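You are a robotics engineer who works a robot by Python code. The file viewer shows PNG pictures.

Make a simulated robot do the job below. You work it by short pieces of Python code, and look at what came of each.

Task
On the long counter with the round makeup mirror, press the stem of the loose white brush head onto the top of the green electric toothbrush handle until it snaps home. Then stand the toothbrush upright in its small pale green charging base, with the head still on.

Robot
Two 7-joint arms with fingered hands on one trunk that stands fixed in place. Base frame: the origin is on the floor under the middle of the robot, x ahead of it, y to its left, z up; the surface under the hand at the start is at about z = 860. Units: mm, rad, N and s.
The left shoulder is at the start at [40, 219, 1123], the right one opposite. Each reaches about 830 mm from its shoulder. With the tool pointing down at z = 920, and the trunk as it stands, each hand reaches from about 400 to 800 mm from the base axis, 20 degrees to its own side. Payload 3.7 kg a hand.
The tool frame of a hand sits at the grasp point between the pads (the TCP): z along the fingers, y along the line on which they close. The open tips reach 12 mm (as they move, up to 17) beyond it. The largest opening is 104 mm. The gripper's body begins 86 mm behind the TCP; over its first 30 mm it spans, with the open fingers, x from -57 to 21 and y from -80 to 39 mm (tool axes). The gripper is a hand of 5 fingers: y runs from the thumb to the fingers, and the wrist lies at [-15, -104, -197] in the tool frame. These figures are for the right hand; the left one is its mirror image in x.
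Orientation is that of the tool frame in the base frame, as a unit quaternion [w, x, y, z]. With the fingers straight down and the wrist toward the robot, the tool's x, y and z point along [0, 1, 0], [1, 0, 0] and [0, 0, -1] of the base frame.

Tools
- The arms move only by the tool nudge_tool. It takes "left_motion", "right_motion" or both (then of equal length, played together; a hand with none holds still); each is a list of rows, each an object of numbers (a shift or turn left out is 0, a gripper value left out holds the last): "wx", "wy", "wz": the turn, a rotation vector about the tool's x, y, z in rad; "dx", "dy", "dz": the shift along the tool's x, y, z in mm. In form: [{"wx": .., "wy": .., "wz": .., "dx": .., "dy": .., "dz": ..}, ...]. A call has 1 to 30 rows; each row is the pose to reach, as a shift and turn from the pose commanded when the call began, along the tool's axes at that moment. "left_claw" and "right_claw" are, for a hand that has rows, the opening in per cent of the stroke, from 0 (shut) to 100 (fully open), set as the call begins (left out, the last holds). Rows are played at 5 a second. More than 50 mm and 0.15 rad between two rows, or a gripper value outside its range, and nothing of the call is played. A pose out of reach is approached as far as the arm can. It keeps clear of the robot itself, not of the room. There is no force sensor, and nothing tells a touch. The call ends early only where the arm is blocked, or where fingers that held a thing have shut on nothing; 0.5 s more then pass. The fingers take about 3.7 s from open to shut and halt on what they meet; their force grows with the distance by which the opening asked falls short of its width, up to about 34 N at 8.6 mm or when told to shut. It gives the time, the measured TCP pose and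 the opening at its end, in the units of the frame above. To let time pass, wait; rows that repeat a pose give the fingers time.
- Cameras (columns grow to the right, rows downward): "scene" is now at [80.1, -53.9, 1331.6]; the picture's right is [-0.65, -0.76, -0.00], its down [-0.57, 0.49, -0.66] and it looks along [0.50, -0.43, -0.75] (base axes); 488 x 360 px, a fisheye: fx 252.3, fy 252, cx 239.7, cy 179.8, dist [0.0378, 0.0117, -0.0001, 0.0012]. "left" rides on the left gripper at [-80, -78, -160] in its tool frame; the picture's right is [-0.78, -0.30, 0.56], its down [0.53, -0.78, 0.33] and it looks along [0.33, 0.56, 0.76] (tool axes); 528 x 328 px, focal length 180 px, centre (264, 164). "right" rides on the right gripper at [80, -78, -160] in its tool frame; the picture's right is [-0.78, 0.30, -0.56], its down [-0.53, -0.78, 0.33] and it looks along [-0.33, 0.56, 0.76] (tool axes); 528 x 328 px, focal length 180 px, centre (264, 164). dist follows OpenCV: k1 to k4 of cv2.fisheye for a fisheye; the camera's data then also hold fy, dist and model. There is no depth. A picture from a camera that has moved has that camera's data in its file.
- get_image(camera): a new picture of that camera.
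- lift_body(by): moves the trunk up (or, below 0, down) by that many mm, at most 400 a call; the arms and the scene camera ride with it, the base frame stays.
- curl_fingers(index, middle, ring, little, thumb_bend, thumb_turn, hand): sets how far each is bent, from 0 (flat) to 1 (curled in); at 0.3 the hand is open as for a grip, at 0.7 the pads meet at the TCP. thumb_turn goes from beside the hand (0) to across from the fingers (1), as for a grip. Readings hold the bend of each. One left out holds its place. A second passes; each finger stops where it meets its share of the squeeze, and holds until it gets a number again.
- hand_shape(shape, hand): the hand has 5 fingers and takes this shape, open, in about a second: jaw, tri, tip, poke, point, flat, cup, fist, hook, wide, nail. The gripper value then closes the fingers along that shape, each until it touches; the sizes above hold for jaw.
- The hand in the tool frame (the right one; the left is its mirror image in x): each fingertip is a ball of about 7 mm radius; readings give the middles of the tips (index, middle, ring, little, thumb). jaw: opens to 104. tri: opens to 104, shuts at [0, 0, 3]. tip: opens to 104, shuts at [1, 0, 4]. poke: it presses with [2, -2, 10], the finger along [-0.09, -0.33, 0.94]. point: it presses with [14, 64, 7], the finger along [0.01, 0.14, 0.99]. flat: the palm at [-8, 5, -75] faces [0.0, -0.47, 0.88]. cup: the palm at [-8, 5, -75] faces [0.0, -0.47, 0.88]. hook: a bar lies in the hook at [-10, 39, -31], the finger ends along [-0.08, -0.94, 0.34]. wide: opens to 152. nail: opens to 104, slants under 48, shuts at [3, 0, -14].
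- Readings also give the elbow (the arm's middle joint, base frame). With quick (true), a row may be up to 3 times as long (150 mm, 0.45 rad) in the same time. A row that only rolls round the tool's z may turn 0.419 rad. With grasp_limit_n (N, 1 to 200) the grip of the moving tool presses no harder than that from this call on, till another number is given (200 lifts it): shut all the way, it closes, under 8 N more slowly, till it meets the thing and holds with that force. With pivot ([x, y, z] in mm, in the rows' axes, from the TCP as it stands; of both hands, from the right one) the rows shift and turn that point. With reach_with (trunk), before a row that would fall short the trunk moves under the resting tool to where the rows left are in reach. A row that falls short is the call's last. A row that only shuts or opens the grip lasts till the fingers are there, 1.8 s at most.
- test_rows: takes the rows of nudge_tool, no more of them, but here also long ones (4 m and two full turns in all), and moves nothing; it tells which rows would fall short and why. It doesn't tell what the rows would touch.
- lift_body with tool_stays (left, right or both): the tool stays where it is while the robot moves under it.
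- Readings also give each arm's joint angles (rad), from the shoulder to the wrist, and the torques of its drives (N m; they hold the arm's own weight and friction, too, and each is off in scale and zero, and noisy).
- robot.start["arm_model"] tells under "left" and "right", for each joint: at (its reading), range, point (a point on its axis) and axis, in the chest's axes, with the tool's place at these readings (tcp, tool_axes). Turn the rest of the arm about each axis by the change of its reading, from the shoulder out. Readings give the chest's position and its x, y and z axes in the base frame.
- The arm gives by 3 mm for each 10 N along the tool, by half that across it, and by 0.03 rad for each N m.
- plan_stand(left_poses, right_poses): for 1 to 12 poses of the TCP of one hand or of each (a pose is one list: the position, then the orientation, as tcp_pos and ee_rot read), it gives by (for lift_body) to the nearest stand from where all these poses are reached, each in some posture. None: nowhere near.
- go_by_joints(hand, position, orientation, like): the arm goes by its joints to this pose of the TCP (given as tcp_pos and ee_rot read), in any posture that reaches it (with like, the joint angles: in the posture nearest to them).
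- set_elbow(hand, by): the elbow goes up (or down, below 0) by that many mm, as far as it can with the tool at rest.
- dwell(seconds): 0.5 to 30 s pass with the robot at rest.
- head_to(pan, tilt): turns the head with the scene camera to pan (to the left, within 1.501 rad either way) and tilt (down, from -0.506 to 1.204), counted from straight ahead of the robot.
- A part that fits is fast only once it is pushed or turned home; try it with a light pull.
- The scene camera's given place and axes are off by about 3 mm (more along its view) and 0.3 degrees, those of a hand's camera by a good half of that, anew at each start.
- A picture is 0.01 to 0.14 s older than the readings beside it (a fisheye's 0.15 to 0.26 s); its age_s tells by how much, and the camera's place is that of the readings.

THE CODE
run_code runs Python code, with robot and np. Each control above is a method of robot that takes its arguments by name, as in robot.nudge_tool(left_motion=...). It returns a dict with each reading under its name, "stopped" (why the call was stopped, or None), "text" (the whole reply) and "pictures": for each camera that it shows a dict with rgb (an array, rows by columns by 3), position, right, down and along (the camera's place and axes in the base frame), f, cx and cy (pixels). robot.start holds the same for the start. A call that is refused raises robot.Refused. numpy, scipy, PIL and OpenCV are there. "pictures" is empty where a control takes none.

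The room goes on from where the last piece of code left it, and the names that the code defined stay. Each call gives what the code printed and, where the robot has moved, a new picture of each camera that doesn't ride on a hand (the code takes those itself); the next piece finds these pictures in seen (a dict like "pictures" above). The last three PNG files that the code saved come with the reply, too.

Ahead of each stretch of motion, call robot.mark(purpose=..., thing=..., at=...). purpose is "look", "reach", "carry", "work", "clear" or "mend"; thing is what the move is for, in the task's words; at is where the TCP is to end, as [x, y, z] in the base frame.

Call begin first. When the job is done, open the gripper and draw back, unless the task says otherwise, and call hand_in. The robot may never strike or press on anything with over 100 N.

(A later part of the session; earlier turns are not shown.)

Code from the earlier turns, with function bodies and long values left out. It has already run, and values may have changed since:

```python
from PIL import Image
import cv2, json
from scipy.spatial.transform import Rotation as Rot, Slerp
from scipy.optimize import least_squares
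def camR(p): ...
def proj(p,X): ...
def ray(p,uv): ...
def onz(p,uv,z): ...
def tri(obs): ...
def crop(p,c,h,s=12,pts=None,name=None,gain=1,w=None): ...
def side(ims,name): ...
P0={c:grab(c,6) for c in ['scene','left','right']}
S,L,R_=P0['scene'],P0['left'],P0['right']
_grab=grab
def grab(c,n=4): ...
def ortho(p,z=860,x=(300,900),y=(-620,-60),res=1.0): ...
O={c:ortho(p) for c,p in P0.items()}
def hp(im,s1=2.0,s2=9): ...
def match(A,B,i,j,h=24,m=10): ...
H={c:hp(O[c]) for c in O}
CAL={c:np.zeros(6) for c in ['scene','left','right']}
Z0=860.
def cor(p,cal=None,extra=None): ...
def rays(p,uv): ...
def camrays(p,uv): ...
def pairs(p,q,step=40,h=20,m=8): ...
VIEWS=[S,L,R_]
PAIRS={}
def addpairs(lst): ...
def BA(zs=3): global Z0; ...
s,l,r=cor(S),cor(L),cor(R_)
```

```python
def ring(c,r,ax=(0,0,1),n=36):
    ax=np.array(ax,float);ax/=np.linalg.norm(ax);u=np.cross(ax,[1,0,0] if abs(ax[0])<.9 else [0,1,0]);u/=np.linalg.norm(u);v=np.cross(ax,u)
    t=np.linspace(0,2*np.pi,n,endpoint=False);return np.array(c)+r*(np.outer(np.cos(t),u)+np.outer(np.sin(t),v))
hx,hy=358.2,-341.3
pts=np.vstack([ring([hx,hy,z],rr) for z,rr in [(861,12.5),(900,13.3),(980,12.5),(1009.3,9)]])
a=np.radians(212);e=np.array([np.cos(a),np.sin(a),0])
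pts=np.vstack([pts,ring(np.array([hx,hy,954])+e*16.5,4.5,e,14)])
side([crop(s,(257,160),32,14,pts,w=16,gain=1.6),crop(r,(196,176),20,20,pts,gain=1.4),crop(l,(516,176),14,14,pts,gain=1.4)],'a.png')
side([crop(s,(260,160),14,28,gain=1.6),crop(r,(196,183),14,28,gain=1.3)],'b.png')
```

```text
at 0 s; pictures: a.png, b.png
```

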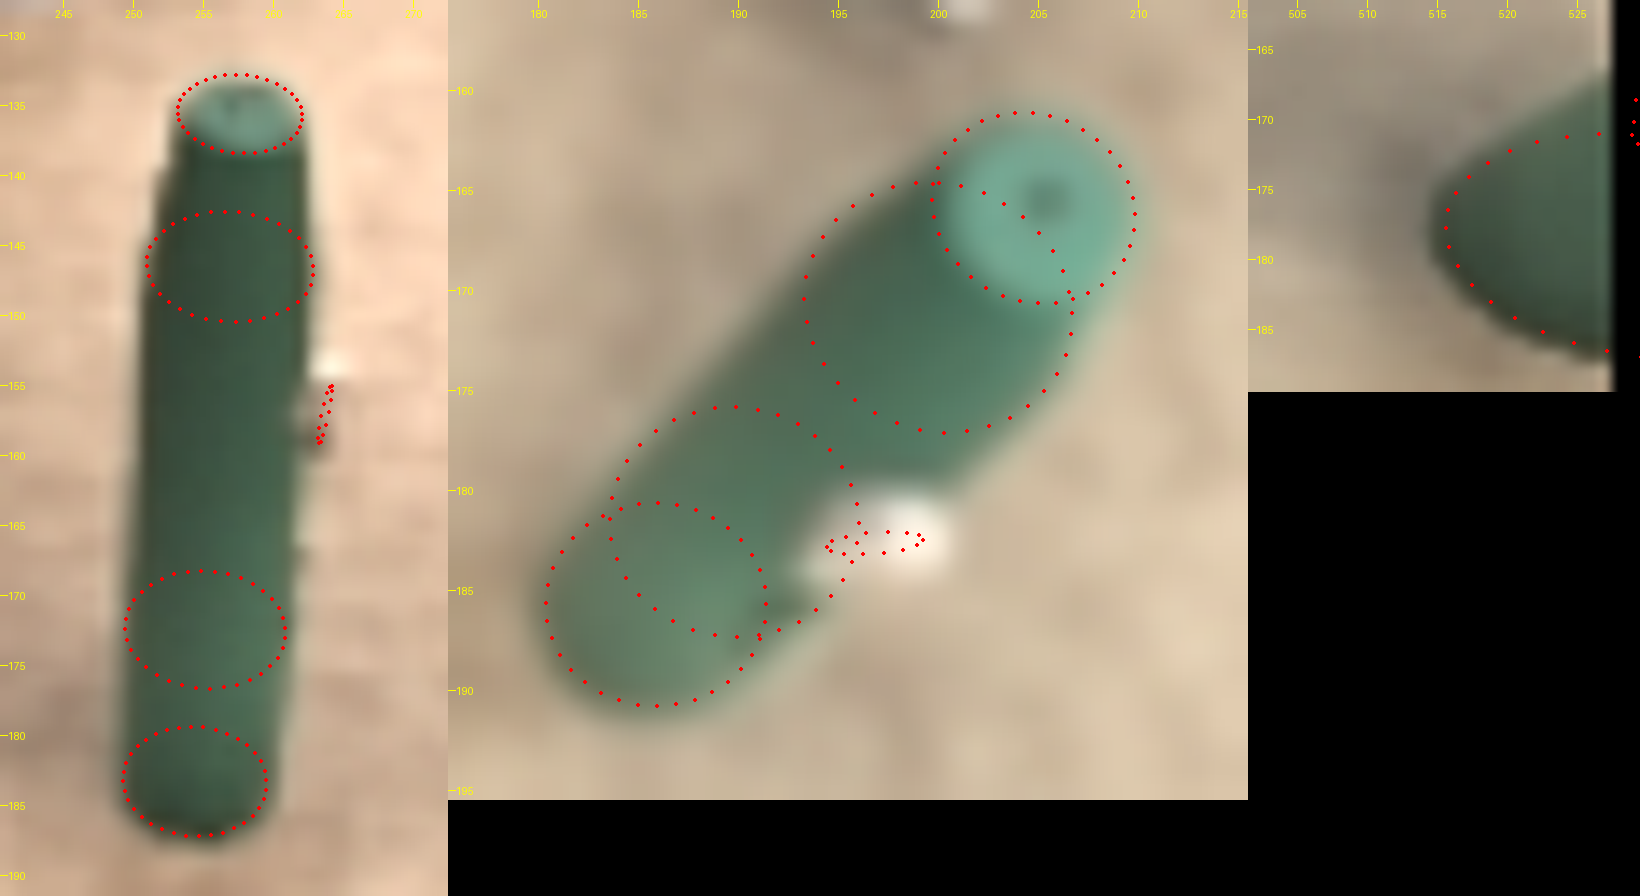

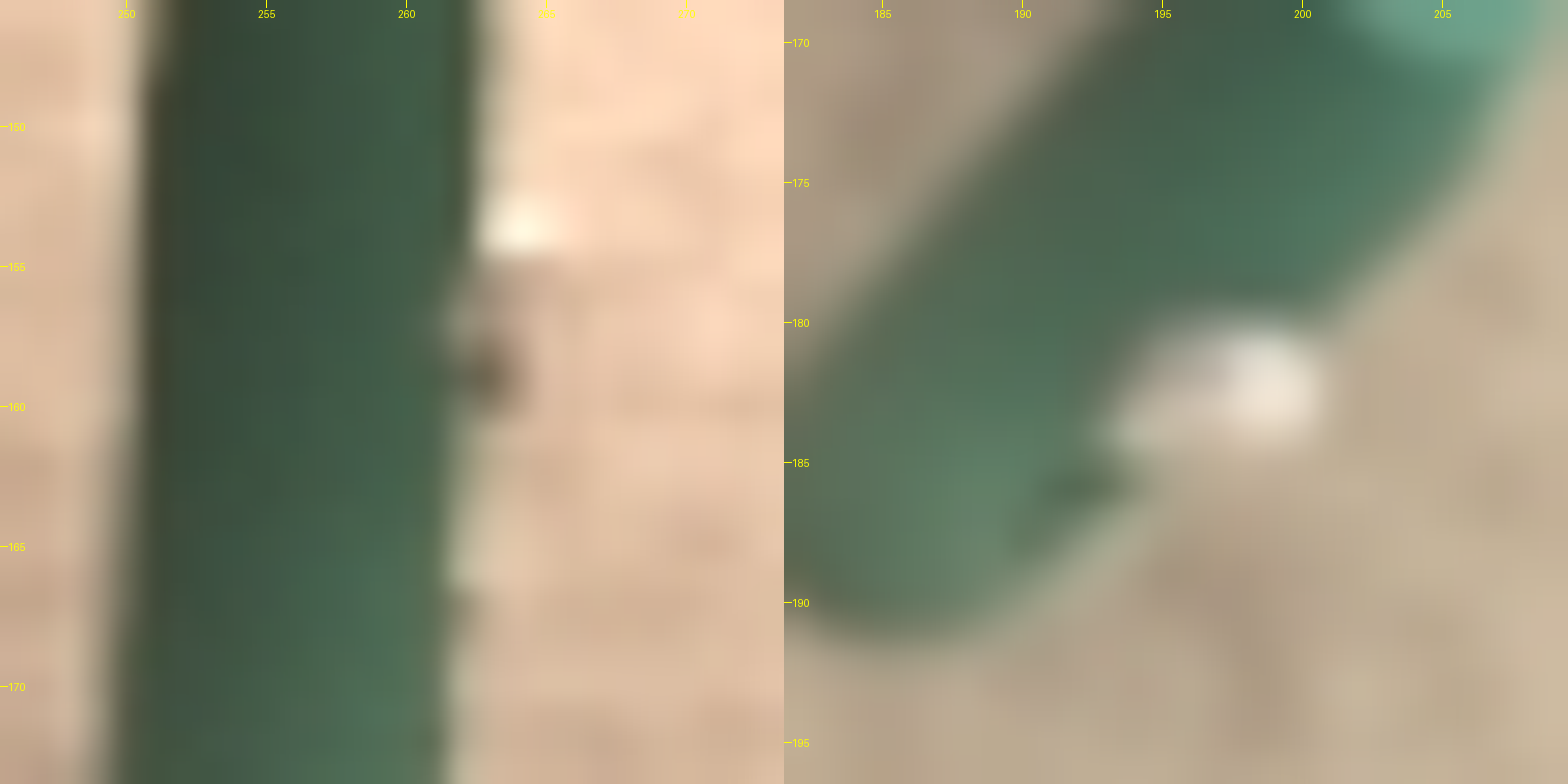

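```python
ST=robot.start
def pose(h,st=None):
    st=st or ST; q=st[h+'_ee_rot']; return np.array(st[h+'_tcp_pos'],float),Rot.from_quat([q[1],q[2],q[3],q[0]])
def RM(x,z):
    x=np.array(x,float);z=np.array(z,float);x/=np.linalg.norm(x);z=z-x*(x@z);z/=np.linalg.norm(z);return Rot.from_matrix(np.c_[x,np.cross(z,x),z])
def Rside(b): b=np.radians(b); return RM([0,0,-1],[np.cos(b),np.sin(b),0])
def Rpitch(d): d=np.radians(d); return RM([0,1,0],[np.sin(d),0,-np.cos(d)])
def torows(base,ps):
    p0,R0=base; o=[]
    for p,Rr in ps:
        d=R0.inv().apply(np.array(p,float)-p0);w=(R0.inv()*Rr).as_rotvec()
        o.append(dict(zip(['dx','dy','dz','wx','wy','wz'],map(float,np.r_[d,w]))))
    return o
def pl(p,Rr): q=Rr.as_quat(); return list(map(float,np.r_[p,q[3],q[:3]]))
for b in [-105,-115,-125,-140]:
    Rg=Rside(b); g=np.array([358.3,-341.3,955])
    t=robot.test_rows(left_motion=torows(pose('left'),[(g-Rg.apply([0,0,70]),Rg),(g,Rg)]))
    print(b,t['text'])
for b in [-60,-75,-90]:
    Rg=Rside(b); g=np.array([644,-200,965])
    t=robot.test_rows(left_motion=torows(pose('left'),[(g+[0,0,50],Rg),(g,Rg)]))
    print('base',b,t['text'])
for D in [75,90,100]:
  for d in [20,30,40]:
    t=robot.test_rows(left_motion=torows(pose('left'),[([480,-60,1000],Rpitch(d)),([480,-290+D,1000],Rpitch(d))]),right_motion=torows(pose('right'),[([480,-290,1000],Rpitch(0))]*2))
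    print('join',D,d,t['text'])
```

```text
-105 every row is in reach
left fingertips at the last pose, as now bent (base frame): [[413.0, -357.0, 963.0], [414.0, -358.0, 946.0], [416.0, -355.0, 929.0], [418.0, -336.0, 914.0], [300.0, -326.0, 956.0]]
-115 every row is in reach
left fingertips at the last pose, as now bent (base frame): [[409.0, -366.0, 963.0], [410.0, -368.0, 946.0], [412.0, -364.0, 929.0], [418.0, -346.0, 914.0], [304.0, -316.0, 956.0]]
-125 every row is in reach
left fingertips at the last pose, as now bent (base frame): [[404.0, -375.0, 963.0], [404.0, -376.0, 946.0], [407.0, -374.0, 929.0], [416.0, -356.0, 914.0], [308.0, -307.0, 956.0]]
-140 every row is in reach
left fingertips at the last pose, as now bent (base frame): [[393.0, -385.0, 963.0], [393.0, -387.0, 946.0], [397.0, -385.0, 929.0], [409.0, -371.0, 914.0], [318.0, -295.0, 956.0]]
base -60 every row is in reach
left fingertips at the last pose, as now bent (base frame): [[695.0, -171.0, 973.0], [697.0, -172.0, 956.0], [696.0, -168.0, 939.0], [683.0, -153.0, 924.0], [593.0, -229.0, 967.0]]
base -75 every row is in reach
left fingertips at the last pose, as now bent (base frame): [[700.0, -186.0, 973.0], [702.0, -186.0, 956.0], [702.0, -182.0, 939.0], [694.0, -165.0, 924.0], [587.0, -215.0, 967.0]]
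base -90 every row is in reach
left fingertips at the last pose, as now bent (base frame): [[702.0, -201.0, 973.0], [703.0, -202.0, 956.0], [704.0, -198.0, 939.0], [701.0, -179.0, 924.0], [585.0, -200.0, 967.0]]
join 75 20 every row is in reach
left fingertips at the last pose, as now bent (base frame): [[535.0, -219.0, 1019.0], [536.0, -202.0, 1018.0], [536.0, -185.0, 1022.0], [527.0, -170.0, 1039.0], [425.0, -213.0, 979.0]]
right fingertips at the last pose, as now bent (base frame): [[538.0, -282.0, 997.0], [539.0, -299.0, 996.0], [539.0, -316.0, 1000.0], [537.0, -331.0, 1019.0], [421.0, -288.0, 998.0]]
join 75 30 every row is in reach
left fingertips at the last pose, as now bent (base frame): [[531.0, -219.0, 1028.0], [533.0, -202.0, 1028.0], [531.0, -185.0, 1032.0], [519.0, -170.0, 1046.0], [429.0, -213.0, 970.0]]
right fingertips at the last pose, as now bent (base frame): [[538.0, -282.0, 997.0], [539.0, -299.0, 996.0], [539.0, -316.0, 1000.0], [537.0, -331.0, 1019.0], [421.0, -288.0, 998.0]]
join 75 40 every row is in reach
left fingertips at the last pose, as now bent (base frame): [[526.0, -219.0, 1037.0], [527.0, -202.0, 1036.0], [525.0, -185.0, 1040.0], [511.0, -170.0, 1053.0], [436.0, -213.0, 962.0]]
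right fingertips at the last pose, as now bent (base frame): [[538.0, -282.0, 997.0], [539.0, -299.0, 996.0], [539.0, -316.0, 1000.0], [537.0, -331.0, 1019.0], [421.0, -288.0, 998.0]]
join 90 20 every row is in reach
left fingertips at the last pose, as now bent (base frame): [[535.0, -204.0, 1019.0], [536.0, -187.0, 1018.0], [536.0, -170.0, 1022.0], [527.0, -155.0, 1039.0], [425.0, -198.0, 979.0]]
right fingertips at the last pose, as now bent (base frame): [[538.0, -282.0, 997.0], [539.0, -299.0, 996.0], [539.0, -316.0, 1000.0], [537.0, -331.0, 1019.0], [421.0, -288.0, 998.0]]
join 90 30 every row is in reach
left fingertips at the last pose, as now bent (base frame): [[531.0, -204.0, 1028.0], [533.0, -187.0, 1028.0], [531.0, -170.0, 1032.0], [519.0, -155.0, 1046.0], [429.0, -198.0, 970.0]]
right fingertips at the last pose, as now bent (base frame): [[538.0, -282.0, 997.0], [539.0, -299.0, 996.0], [539.0, -316.0, 1000.0], [537.0, -331.0, 1019.0], [421.0, -288.0, 998.0]]
join 90 40 every row is in reach
left fingertips at the last pose, as now bent (base frame): [[526.0, -204.0, 1037.0], [527.0, -187.0, 1036.0], [525.0, -170.0, 1040.0], [511.0, -155.0, 1053.0], [436.0, -198.0, 962.0]]
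right fingertips at the last pose, as now bent (base frame): [[538.0, -282.0, 997.0], [539.0, -299.0, 996.0], [539.0, -316.0, 1000.0], [537.0, -331.0, 1019.0], [421.0, -288.0, 998.0]]
join 100 20 every row is in reach
left fingertips at the last pose, as now bent (base frame): [[535.0, -194.0, 1019.0], [536.0, -177.0, 1018.0], [536.0, -160.0, 1022.0], [527.0, -145.0, 1039.0], [425.0, -188.0, 979.0]]
right fingertips at the last pose, as now bent (base frame): [[538.0, -282.0, 997.0], [539.0, -299.0, 996.0], [539.0, -316.0, 1000.0], [537.0, -331.0, 1019.0], [421.0, -288.0, 998.0]]
join 100 30 every row is in reach
left fingertips at the last pose, as now bent (base frame): [[531.0, -194.0, 1028.0], [533.0, -177.0, 1028.0], [531.0, -160.0, 1032.0], [519.0, -145.0, 1046.0], [429.0, -188.0, 970.0]]
right fingertips at the last pose, as now bent (base frame): [[538.0, -282.0, 997.0], [539.0, -299.0, 996.0], [539.0, -316.0, 1000.0], [537.0, -331.0, 1019.0], [421.0, -288.0, 998.0]]
join 100 40 every row is in reach
left fingertips at the last pose, as now bent (base frame): [[526.0, -194.0, 1037.0], [527.0, -177.0, 1036.0], [525.0, -160.0, 1040.0], [511.0, -145.0, 1053.0], [436.0, -188.0, 962.0]]
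right fingertips at the last pose, as now bent (base frame): [[538.0, -282.0, 997.0], [539.0, -299.0, 996.0], [539.0, -316.0, 1000.0], [537.0, -331.0, 1019.0], [421.0, -288.0, 998.0]]
at 0 s; pictures: scene
```

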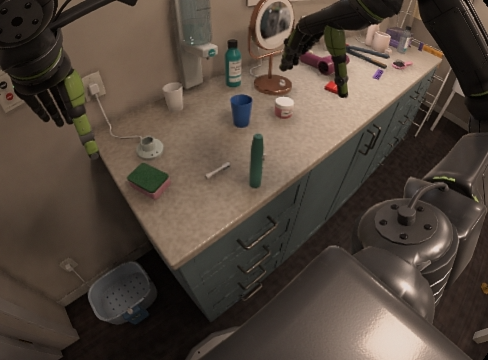

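```python
for D,d in [(10,0),(40,0),(60,0),(90,0),(130,0),(160,0),(90,10),(40,30)]:
    t=robot.test_rows(left_motion=torows(pose('left'),[([480,-40,1000],Rpitch(d)),([480,-290+D,1000],Rpitch(d))]),right_motion=torows(pose('right'),[([480,-290,1000],Rpitch(0))]*2))
    print('join',D,d,t['text'].split('\nleft fing')[0])
# against the right hand where it stands
pr=pose('right')[0]; pL=pose('left')[0]
for D,d in [(40,0),(90,0),(160,0),(90,15),(90,25),(90,35)]:
    t=robot.test_rows(right_motion=torows(pose('right'),[(pL+[0,-280,0],Rpitch(-d)),(pL+[0,-D,0],Rpitch(-d))]))
    print('single',D,d,t['text'].split('\nright fing')[0])
```

```text
join 10 0 left hand would fall short: row 2 (row 2: joint 2 at its end (1 is at the shoulder); short by 50.0 mm and 0.0 rad; no clear posture reaches the last pose from here; it does with the tool turned by [-0.262, 0.0, 0.0] rad about the base axes; with reach_with the robot looks for a place from which the rows are in reach)
join 40 0 left hand would fall short: row 2 (row 2: joint 2 at its end (1 is at the shoulder); short by 20.0 mm and 0.0 rad; no clear posture reaches the last pose from here; it does with the tool turned by [-0.192, -0.192, 0.0] rad about the base axes; with reach_with the robot looks for a place from which the rows are in reach)
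join 60 0 every row is in reach
join 90 0 every row is in reach
join 130 0 every row is in reach
join 160 0 every row is in reach
join 90 10 every row is in reach
join 40 30 left hand would fall short: row 2 (row 2: joint 2 at its end (1 is at the shoulder); short by 16.0 mm and 0.0 rad; no clear posture reaches the last pose from here; it does with the tool turned by [-0.157, -0.192, -0.087] rad about the base axes; with reach_with the robot looks for a place from which the rows are in reach)
single 40 0 right hand would fall short: row 2 (row 2: the arm would meet the other arm; short by 6.0 mm and 0.0 rad; the last pose is in reach with the trunk moved by -50.0 mm; with reach_with the robot looks for a place from which the rows are in reach)
single 90 0 every row is in reach
single 160 0 every row is in reach
single 90 15 every row is in reach
single 90 25 every row is in reach
single 90 35 every row is in reach
at 0 s; pictures: scene
```

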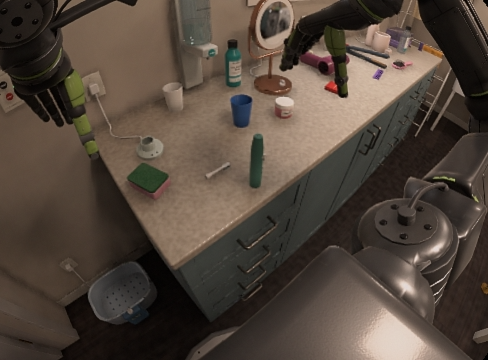

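```python
from math import comb
CMD={h:pose(h) for h in ['left','right']}
def ease(n,a=.25):
    t=np.linspace(0,1,401);v=np.minimum(1,np.minimum(t,1-t)/a+.08);s=np.r_[0,np.cumsum((v[1:]+v[:-1])/2)];s/=s[-1]
    return np.interp(np.arange(1,n+1)/n,t,s)
def path(start,ctrl,R1,n,rr=(0,1)):
    P=np.array([start[0]]+[np.array(c,float) for c in ctrl]);k=len(P)-1;w=(start[1].inv()*R1).as_rotvec();o=[]
    for s in ease(n):
        p=sum(comb(k,i)*s**i*(1-s)**(k-i)*P[i] for i in range(k+1)); u=np.clip((s-rr[0])/(rr[1]-rr[0]),0,1)
        o.append((p,start[1]*Rot.from_rotvec(w*u)))
    return o
def steps(start,ps):
    a=[start]+ps; return max(np.linalg.norm(a[i+1][0]-a[i][0]) for i in range(len(ps))),max((a[i][1].inv()*a[i+1][1]).magnitude() for i in range(len(ps)))
def show(hs=('left','right')):
    print('t',ST['time_s'],'stopped',ST['stopped'],'chest',ST.get('chest position'))
    for h in hs:
        p,Rr=pose(h); print(h,p,'err',p-CMD[h][0],'roterr deg',np.degrees((Rr*CMD[h][1].inv()).as_rotvec()),'gap',ST[h+'_finger_gap'])
        for k in ['fingertips','bend','joint angles','joint torques','elbow']: print('   ',k,ST[h+'_'+k])
def go(left=None,right=None,test=False,**kw):
    global ST
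    a={h+'_motion':torows(CMD[h],ps) for h,ps in (('left',left),('right',right)) if ps}
    if test: print(robot.test_rows(**a)['text']); return
    ST=robot.nudge_tool(**a,**kw)
    for h,ps in (('left',left),('right',right)):
        if ps: CMD[h]=(np.array(ps[-1][0],float),ps[-1][1]) if not ST['stopped'] else pose(h)
    if ST['stopped']: print(ST['text'])
    else: print(ST['text'].split('time_s')[0])
    show([h for h,ps in (('left',left),('right',right)) if ps])
HC=np.array([358.3,-341.3,946.]); Rg=Rside(-122); zg=Rg.apply([0,0,1])
pre=HC-zg*58+[0,0,12]
pp=path(CMD['left'],[pre-zg*70+[-15,0,60],pre],Rg,17)
print(steps(CMD['left'],pp)); go(left=pp,test=True)
for p,Rr in pp[::2]: print(p,p+Rr.apply([15,-104,-197]))
```

```text
(np.float64(28.337570878757145), 0.12294305570571573)
every row is in reach
left fingertips at the last pose, as now bent (base frame): [[436.0, -323.0, 966.0], [437.0, -325.0, 949.0], [440.0, -322.0, 932.0], [447.0, -304.0, 917.0], [338.0, -260.0, 959.0]]
[ 422.45  -59.64 1136.71] [ 320.11  -39.8  1334.15]
[ 420.44  -87.85 1117.18] [ 326.41  -39.72 1313.88]
[ 416.63 -132.81 1085.43] [ 338.99  -37.61 1271.86]
[ 412.17 -174.91 1054.76] [ 353.7   -35.11 1218.73]
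[ 407.25 -211.71 1026.86] [ 368.8   -34.95 1157.74]
[ 401.86 -243.2  1001.74] [ 383.07  -39.37 1090.9 ]
[ 396.01 -269.4   979.39] [ 395.34  -49.99 1020.7 ]
[ 391.09 -286.26  963.78] [402.86 -63.31 965.08]
[ 389.04 -292.11  958.  ] [405.23 -69.94 943.  ]
at 0 s; pictures: scene
```

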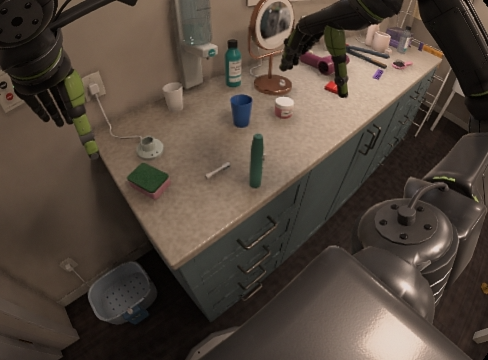

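```python
robot.mark(purpose='reach',thing='green electric toothbrush handle',at=HC.tolist())
ST=robot.hand_shape(shape='tri',hand='left'); show(['left'])
go(left=pp,left_claw=55)
L1=grab('left');R1=grab('right');S1=grab('scene')
def big(p,name,k=3): Image.fromarray(p['rgb']).resize((p['rgb'].shape[1]*k,p['rgb'].shape[0]*k),Image.LANCZOS).save(name)
big(L1,'a.png');big(R1,'b.png');big(S1,'c.png')
```

```text
t 0.9 stopped None chest [0.6, -2.1, 1123.0]
left [ 422.4  -54.2 1140.4] err [-0.4  0.2  0.1] roterr deg [-0.08  0.08  0.  ] gap 102.1
    fingertips [[-9.5, 58.1, 3.1], [9.0, 58.9, 3.8], [25.1, -7.1, -49.7], [36.9, -8.4, -56.4], [-0.5, -58.8, 2.8]]
    bend [0.31, 0.3, 0.92, 0.92, 0.3, 0.97]
    joint angles [2.157, 0.175, -1.487, 1.695, 1.522, -1.651, 1.517]
    joint torques [16.16, 2.24, 5.79, -3.56, -0.81, 0.09, -0.03]
    elbow [302.7, 255.6, 1299.2]

t 5.2 stopped None chest [1.0, -2.6, 1122.6]
left [ 388.8 -290.4  958.4] err [-0.24  1.71  0.4 ] roterr deg [ 0.04 -0.07  0.24] gap 56.1
    fingertips [[-8.9, 35.0, 3.5], [8.2, 36.1, 4.0], [24.7, -7.3, -54.1], [36.9, -8.2, -62.6], [0.1, -36.4, 2.7]]
    bend [0.48, 0.48, 0.95, 0.96, 0.49, 1.0]
    joint angles [1.314, 0.023, -1.836, 1.388, 1.199, 0.311, 1.721]
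    joint torques [18.18, -1.25, 7.63, 1.47, 0.07, 1.39, -0.15]
    elbow [346.3, 205.7, 1035.4]
at 5 s; pictures: scene, a.png, b.png, c.png
```

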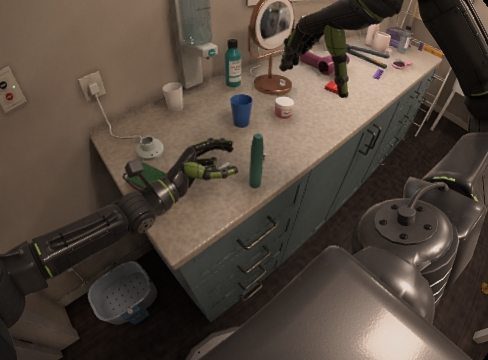

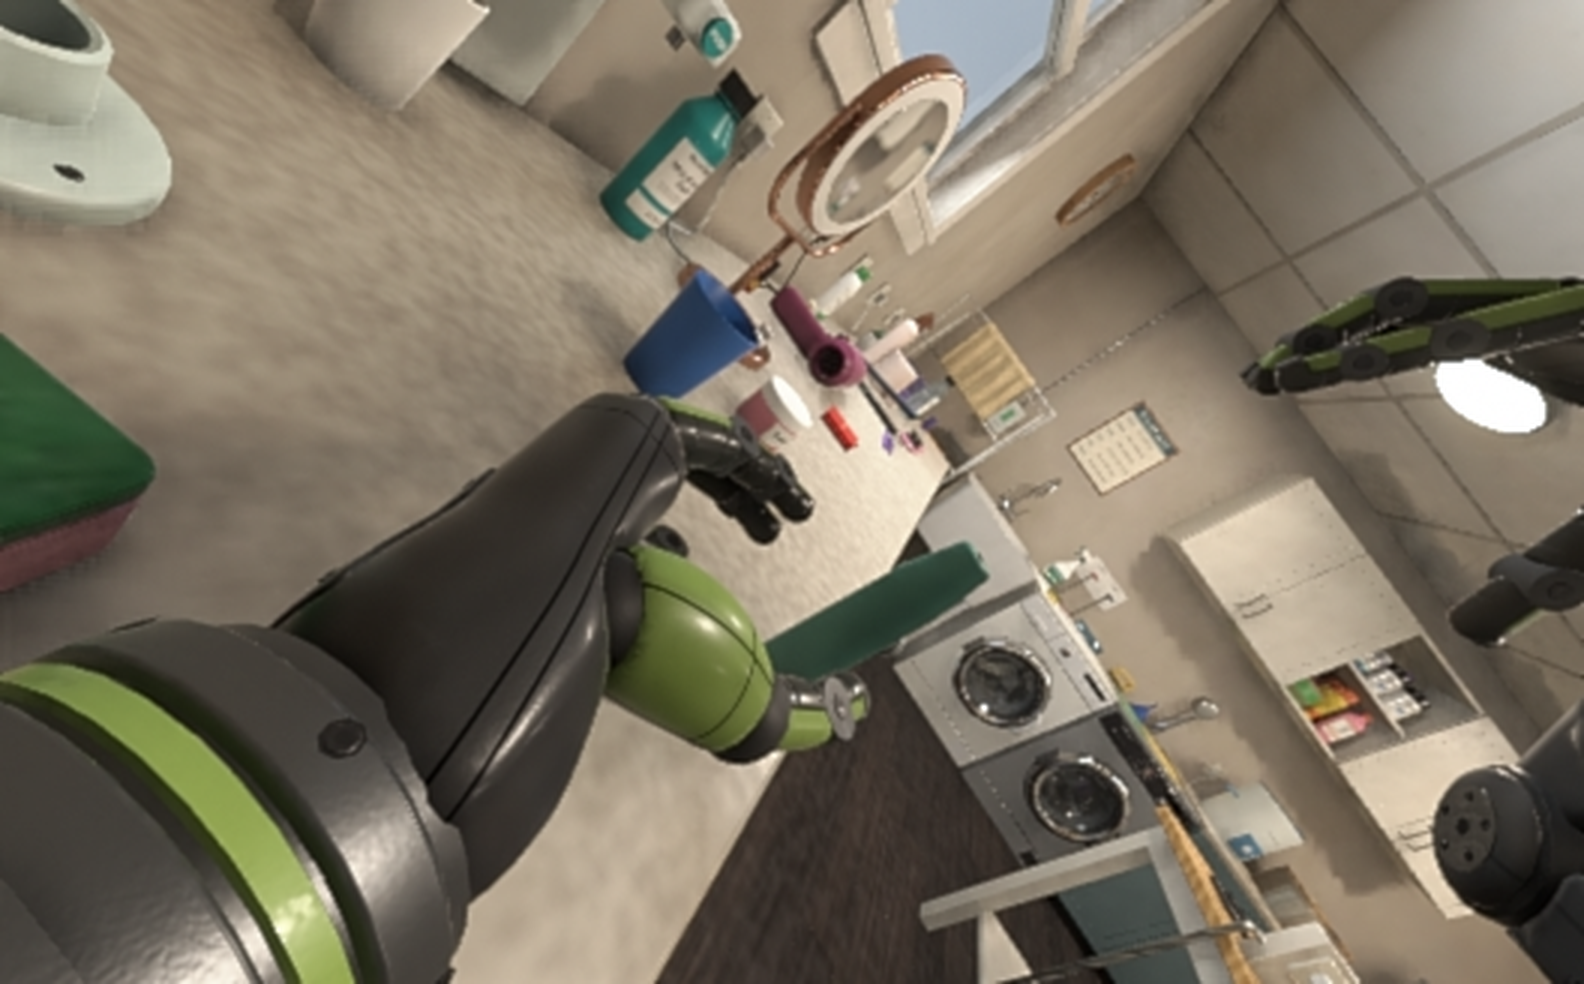

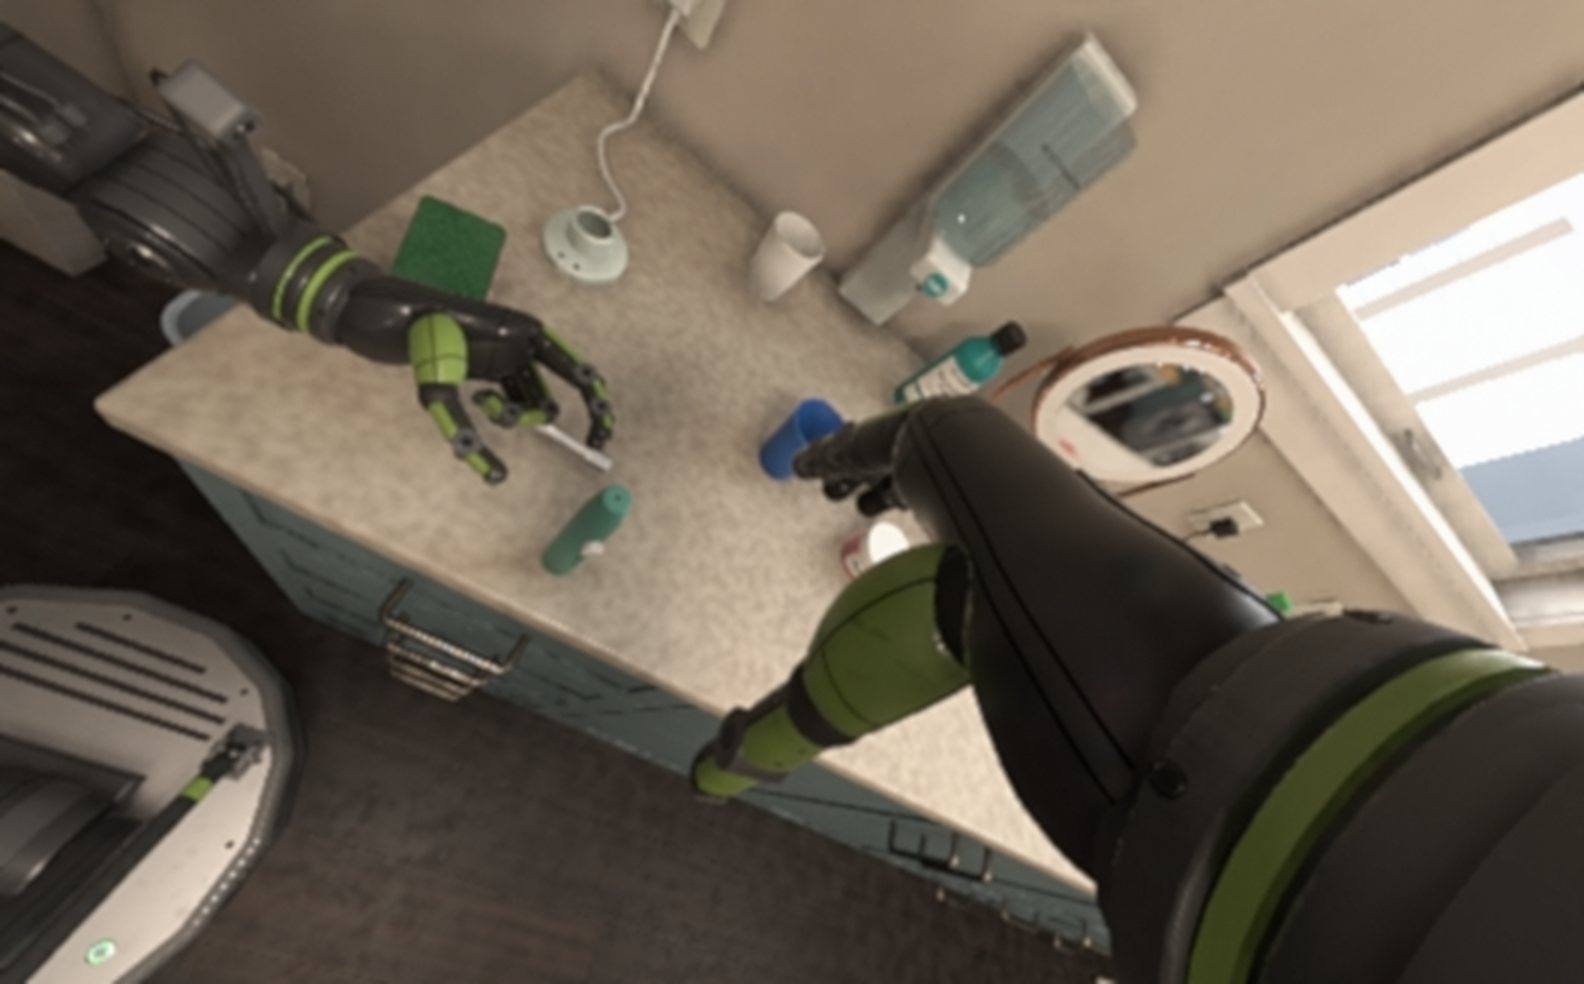

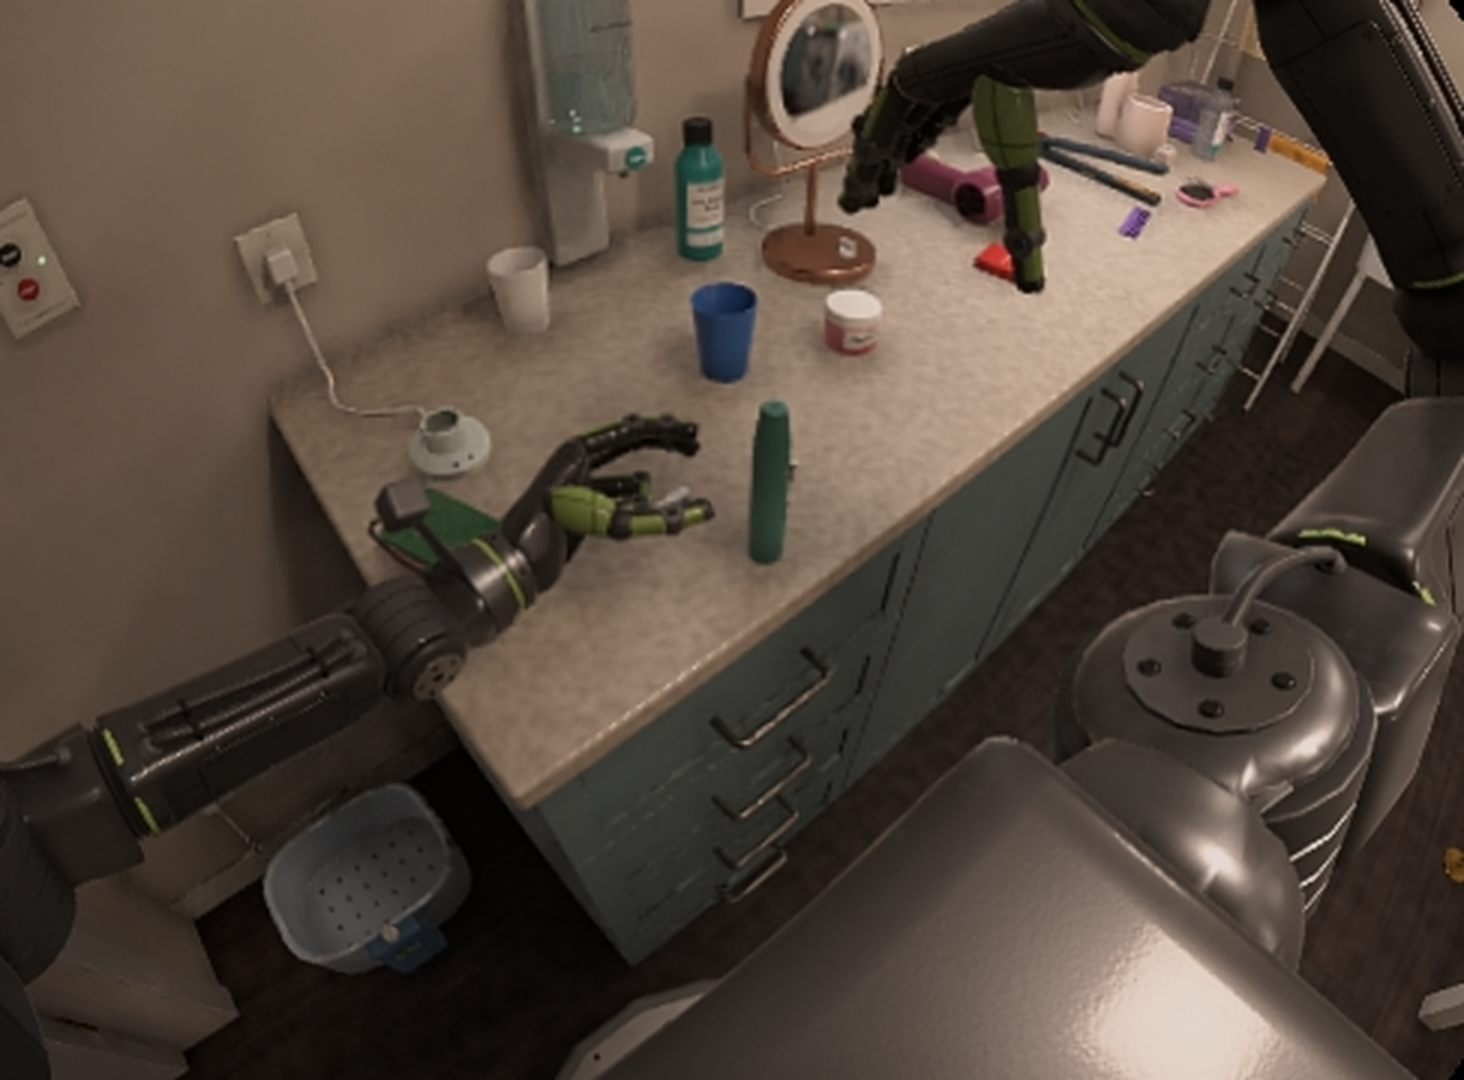

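```python
VIEWS+= [L1]; addpairs([(1,3),(2,3)]); BA()
s,l,r,l1=cor(S),cor(L),cor(R_),cor(L1)
pts=np.vstack([ring([hx,hy,z],rr) for z,rr in [(861,13),(950,13.3),(980,12.5),(1009,8.7)]])
def tips(h,st=None):
    st=st or ST; p,Rr=pose(h,st); return p+Rr.apply(np.array(st[h+'_fingertips']))
side([crop(l1,(295,200),40,12,pts,w=46,gain=1.3),crop(cor(R1),(185,150),30,12,tips('left'),gain=1.3)],'a.png')
crop(l1,(322,188),14,30,name='b.png',gain=1.5)
crop(l1,(32,38),40,10,name='c.png',w=32,pts=np.vstack([ring([644,-200.2,898.8],15),ring([644,-200.2,898.8],19.5)]))
```

```text
(1, 3) 22; (2, 3) 24; 
Z0 859.4 +- 1.33 rms 0.238
{'scene': array([-2.12,  0.81,  3.21, -0.17,  0.22,  0.06]), 'left': array([ 0.7 , -0.18,  1.42,  0.05, -0.08,  0.09]), 'right': array([-0.81, -0.73, -1.73,  0.05,  0.11,  0.07])}
[0.75 0.97 1.61 0.06 0.07 0.06 0.86 0.85 0.55 0.04 0.06 0.05 0.89 0.76
 0.92 0.07 0.07 0.06]
[[-0.04  0.02  0.02 -0.    0.01  0.  ]
 [-0.03 -0.26  0.01 -0.01 -0.    0.01]
 [-0.05 -0.04 -0.04  0.    0.01  0.  ]
 [ 0.07  0.24  0.02  0.01 -0.    0.  ]]
at 5 s; pictures: a.png, b.png, c.png
```

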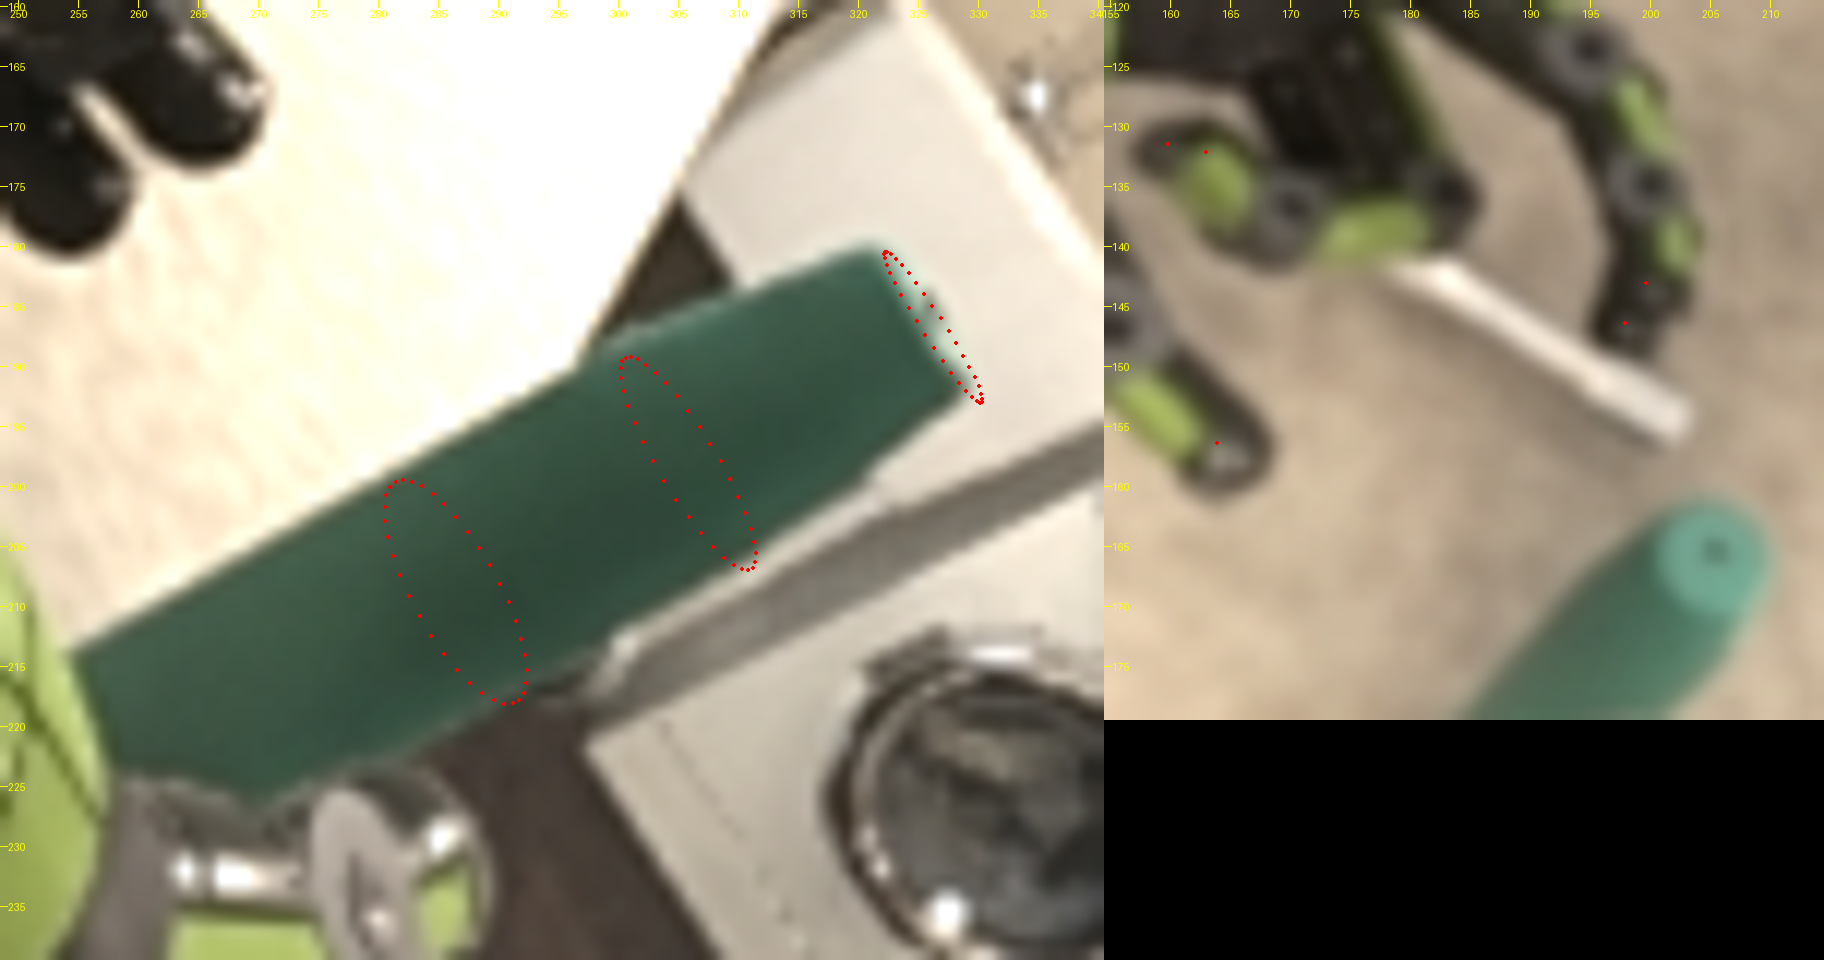

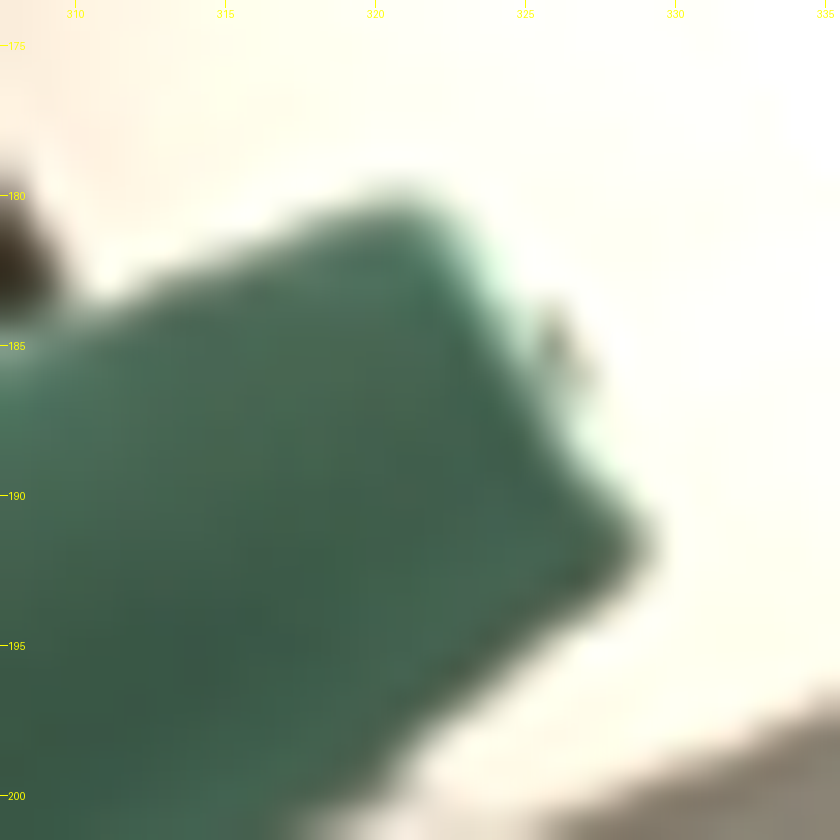

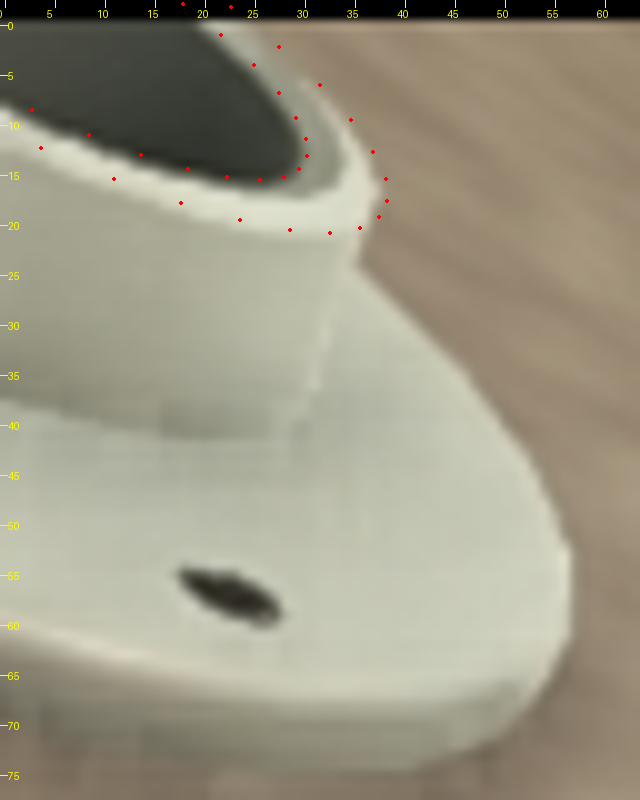

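```python
X,e=tri([(s,(257.6,135.6)),(r,(205.2,165.8)),(l1,(325.6,186.3))]);print(X,e)
print('bot',onz(s,(254.6,183.8),Z0),onz(r,(185.4,186.2),Z0))
print('led2',tri([(s,(156.5,151.8)),(l,(350.4,121.0)),(r,(191.5,88.4)),(l1,(22.6,57.2))]))
HC=np.array([X[0]-.3,X[1]+.1,945.])
err=pose('left')[0]-CMD['left'][0]
g=HC-zg*2.8-err
go(left=path(CMD['left'],[g-zg*30,g],Rg,7))
L2=grab('left');R2=grab('right');S2=grab('scene')
p,Rr=pose('left');print('handle in tool',Rr.inv().apply(HC-p))
pts=np.vstack([ring([HC[0],HC[1],z],rr) for z,rr in [(945,13.3),(1008.3,8.5)]]+[tips('left')])
side([crop(cor(L2),(290,190),50,8,pts,w=60,gain=1.2),crop(cor(R2),(190,175),33,12,pts,gain=1.3)],'a.png')
crop(cor(S2),(245,160),40,10,pts,gain=1.4,name='b.png')
```

```text
[ 359.3  -341.25 1008.62] [array([ 0.09, -0.08]), array([-0.22,  0.06]), array([-0.13, -0.22])]
bot [ 358.21 -340.64  859.4 ] [ 357.86 -340.68  859.4 ]
led2 (array([ 613.29, -208.24,  871.01]), [array([ 0.04, -0.08]), array([0.04, 0.05]), array([-0.  ,  0.06]), array([-0.57, -0.31])])

t 7.1 stopped None chest [0.9, -2.0, 1123.8]
left [ 363.7 -338.9  946. ] err [2.98 1.59 1.4 ] roterr deg [ 0.04 -0.07  0.24] gap 56.1
    fingertips [[-8.9, 35.0, 3.5], [8.2, 36.1, 4.0], [24.7, -7.3, -54.1], [36.9, -8.2, -62.6], [0.1, -36.4, 2.7]]
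    bend [0.48, 0.48, 0.95, 0.96, 0.49, 1.0]
    joint angles [1.152, -0.094, -1.698, 1.302, 1.07, 0.187, 1.681]
    joint torques [16.64, -2.98, 7.12, 2.82, -0.02, 1.39, -0.1]
    elbow [326.0, 171.0, 991.8]
handle in tool [ 0.99 -2.81  4.39]
at 7 s; pictures: scene, a.png, b.png
```

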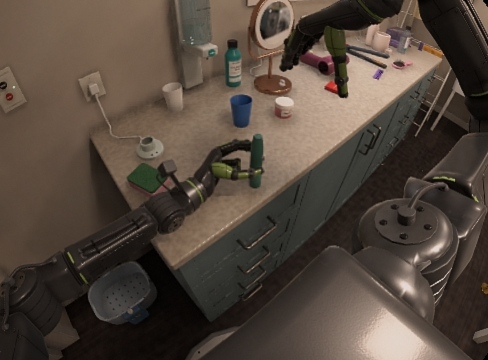

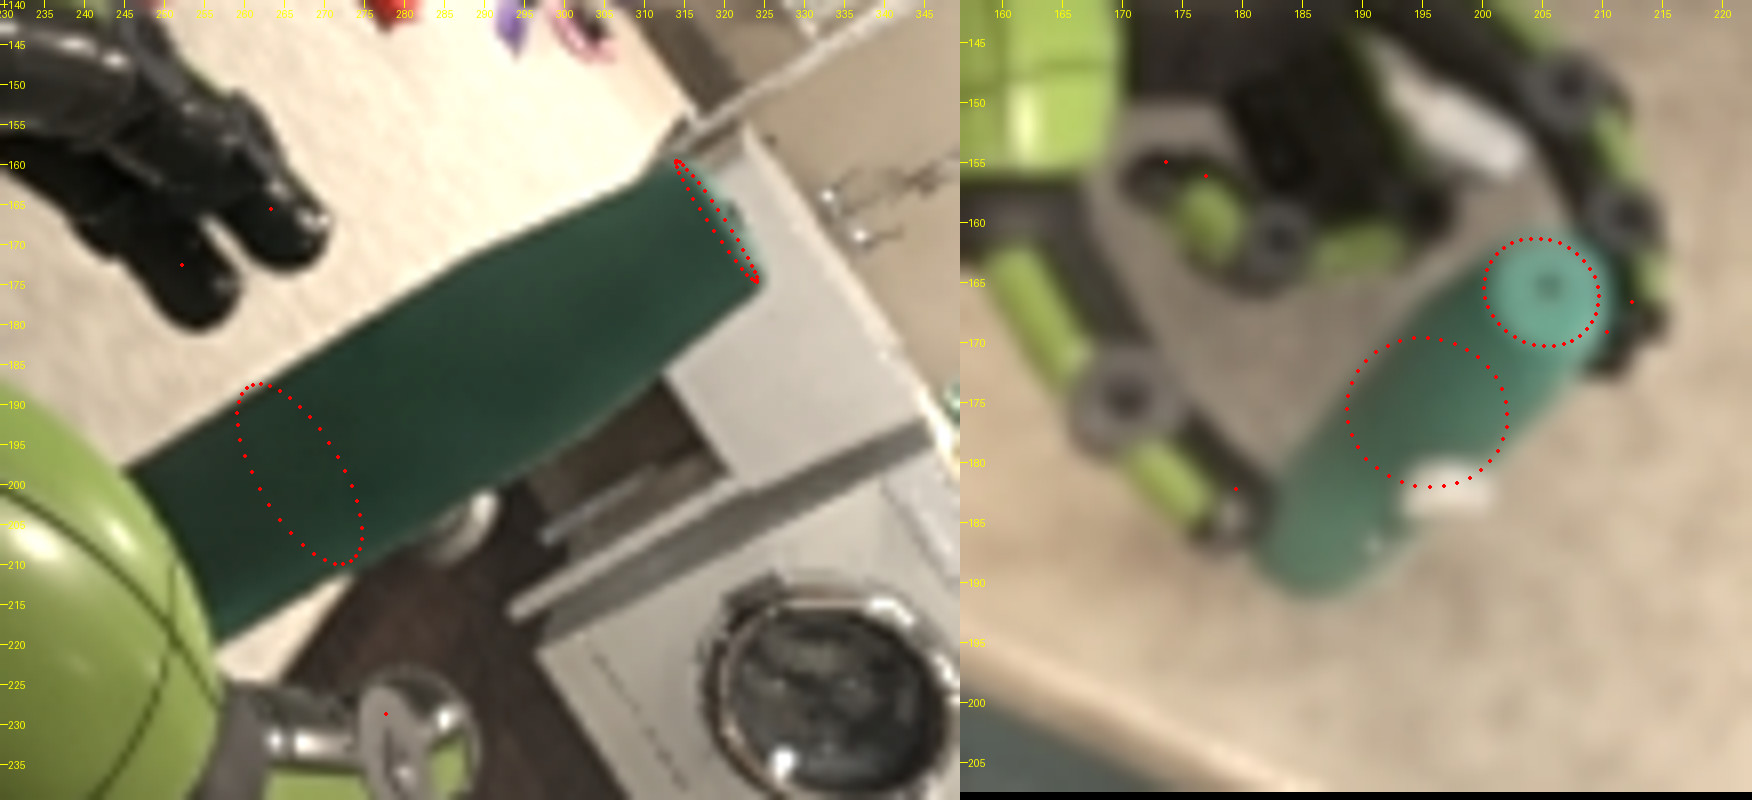

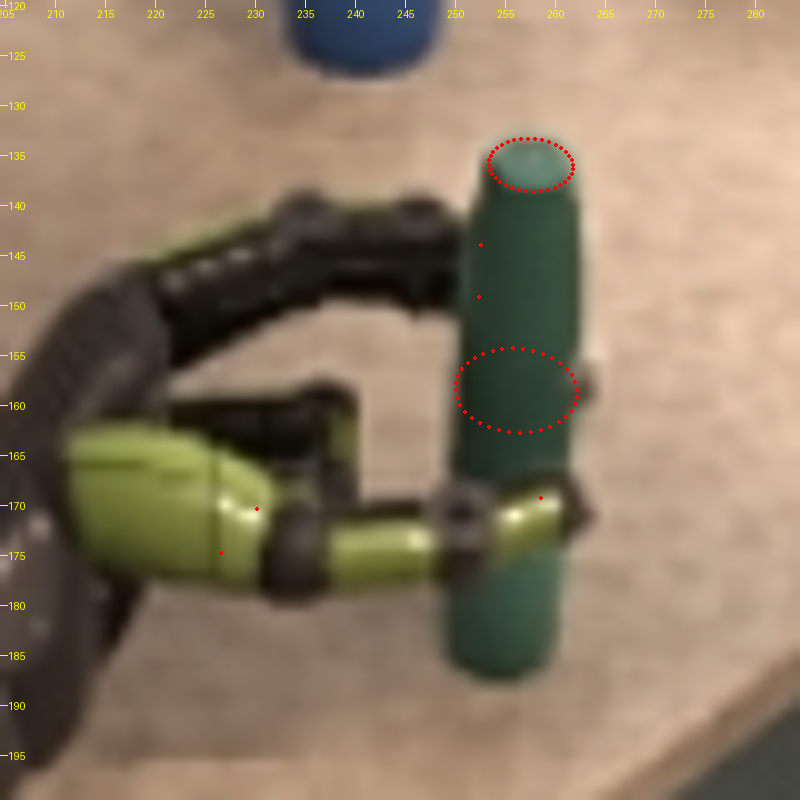

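```python
g=CMD['left'][0]+Rg.apply([1,-2.5,2.2])
go(left=[(g,Rg)]*2,left_claw=0)
L3=grab('left');R3=grab('right');S3=grab('scene')
p,Rr=pose('left');print('handle in tool',Rr.inv().apply(HC-p))
pts=np.vstack([ring([HC[0],HC[1],z],rr) for z,rr in [(Z0,13),(945,13.3),(1008.6,8.5)]]+[tips('left')])
side([crop(cor(L3),(290,190),50,8,pts,w=60,gain=1.2),crop(cor(R3),(190,175),33,12,pts,gain=1.3)],'a.png')
crop(cor(S3),(245,160),40,10,pts,gain=1.4,name='b.png')
```

```text
t 8.0 stopped None chest [0.9, -2.0, 1123.8]
left [ 358.  -338.6  945. ] err [0.56 2.43 1.4 ] roterr deg [ 0.04 -0.07  0.24] gap 36.1
    fingertips [[-9.5, 24.1, 3.4], [8.7, 24.7, 4.0], [24.7, -7.3, -54.1], [36.9, -8.2, -62.6], [-0.3, -27.4, 2.9]]
    bend [0.57, 0.57, 0.95, 0.96, 0.54, 1.0]
    joint angles [1.134, -0.093, -1.684, 1.311, 1.07, 0.173, 1.663]
    joint torques [17.67, -3.09, 7.02, 2.69, -0.05, 1.53, -0.02]
    elbow [323.0, 171.3, 986.1]
handle in tool [-0.    2.19  1.64]
at 8 s; pictures: scene, a.png, b.png
```

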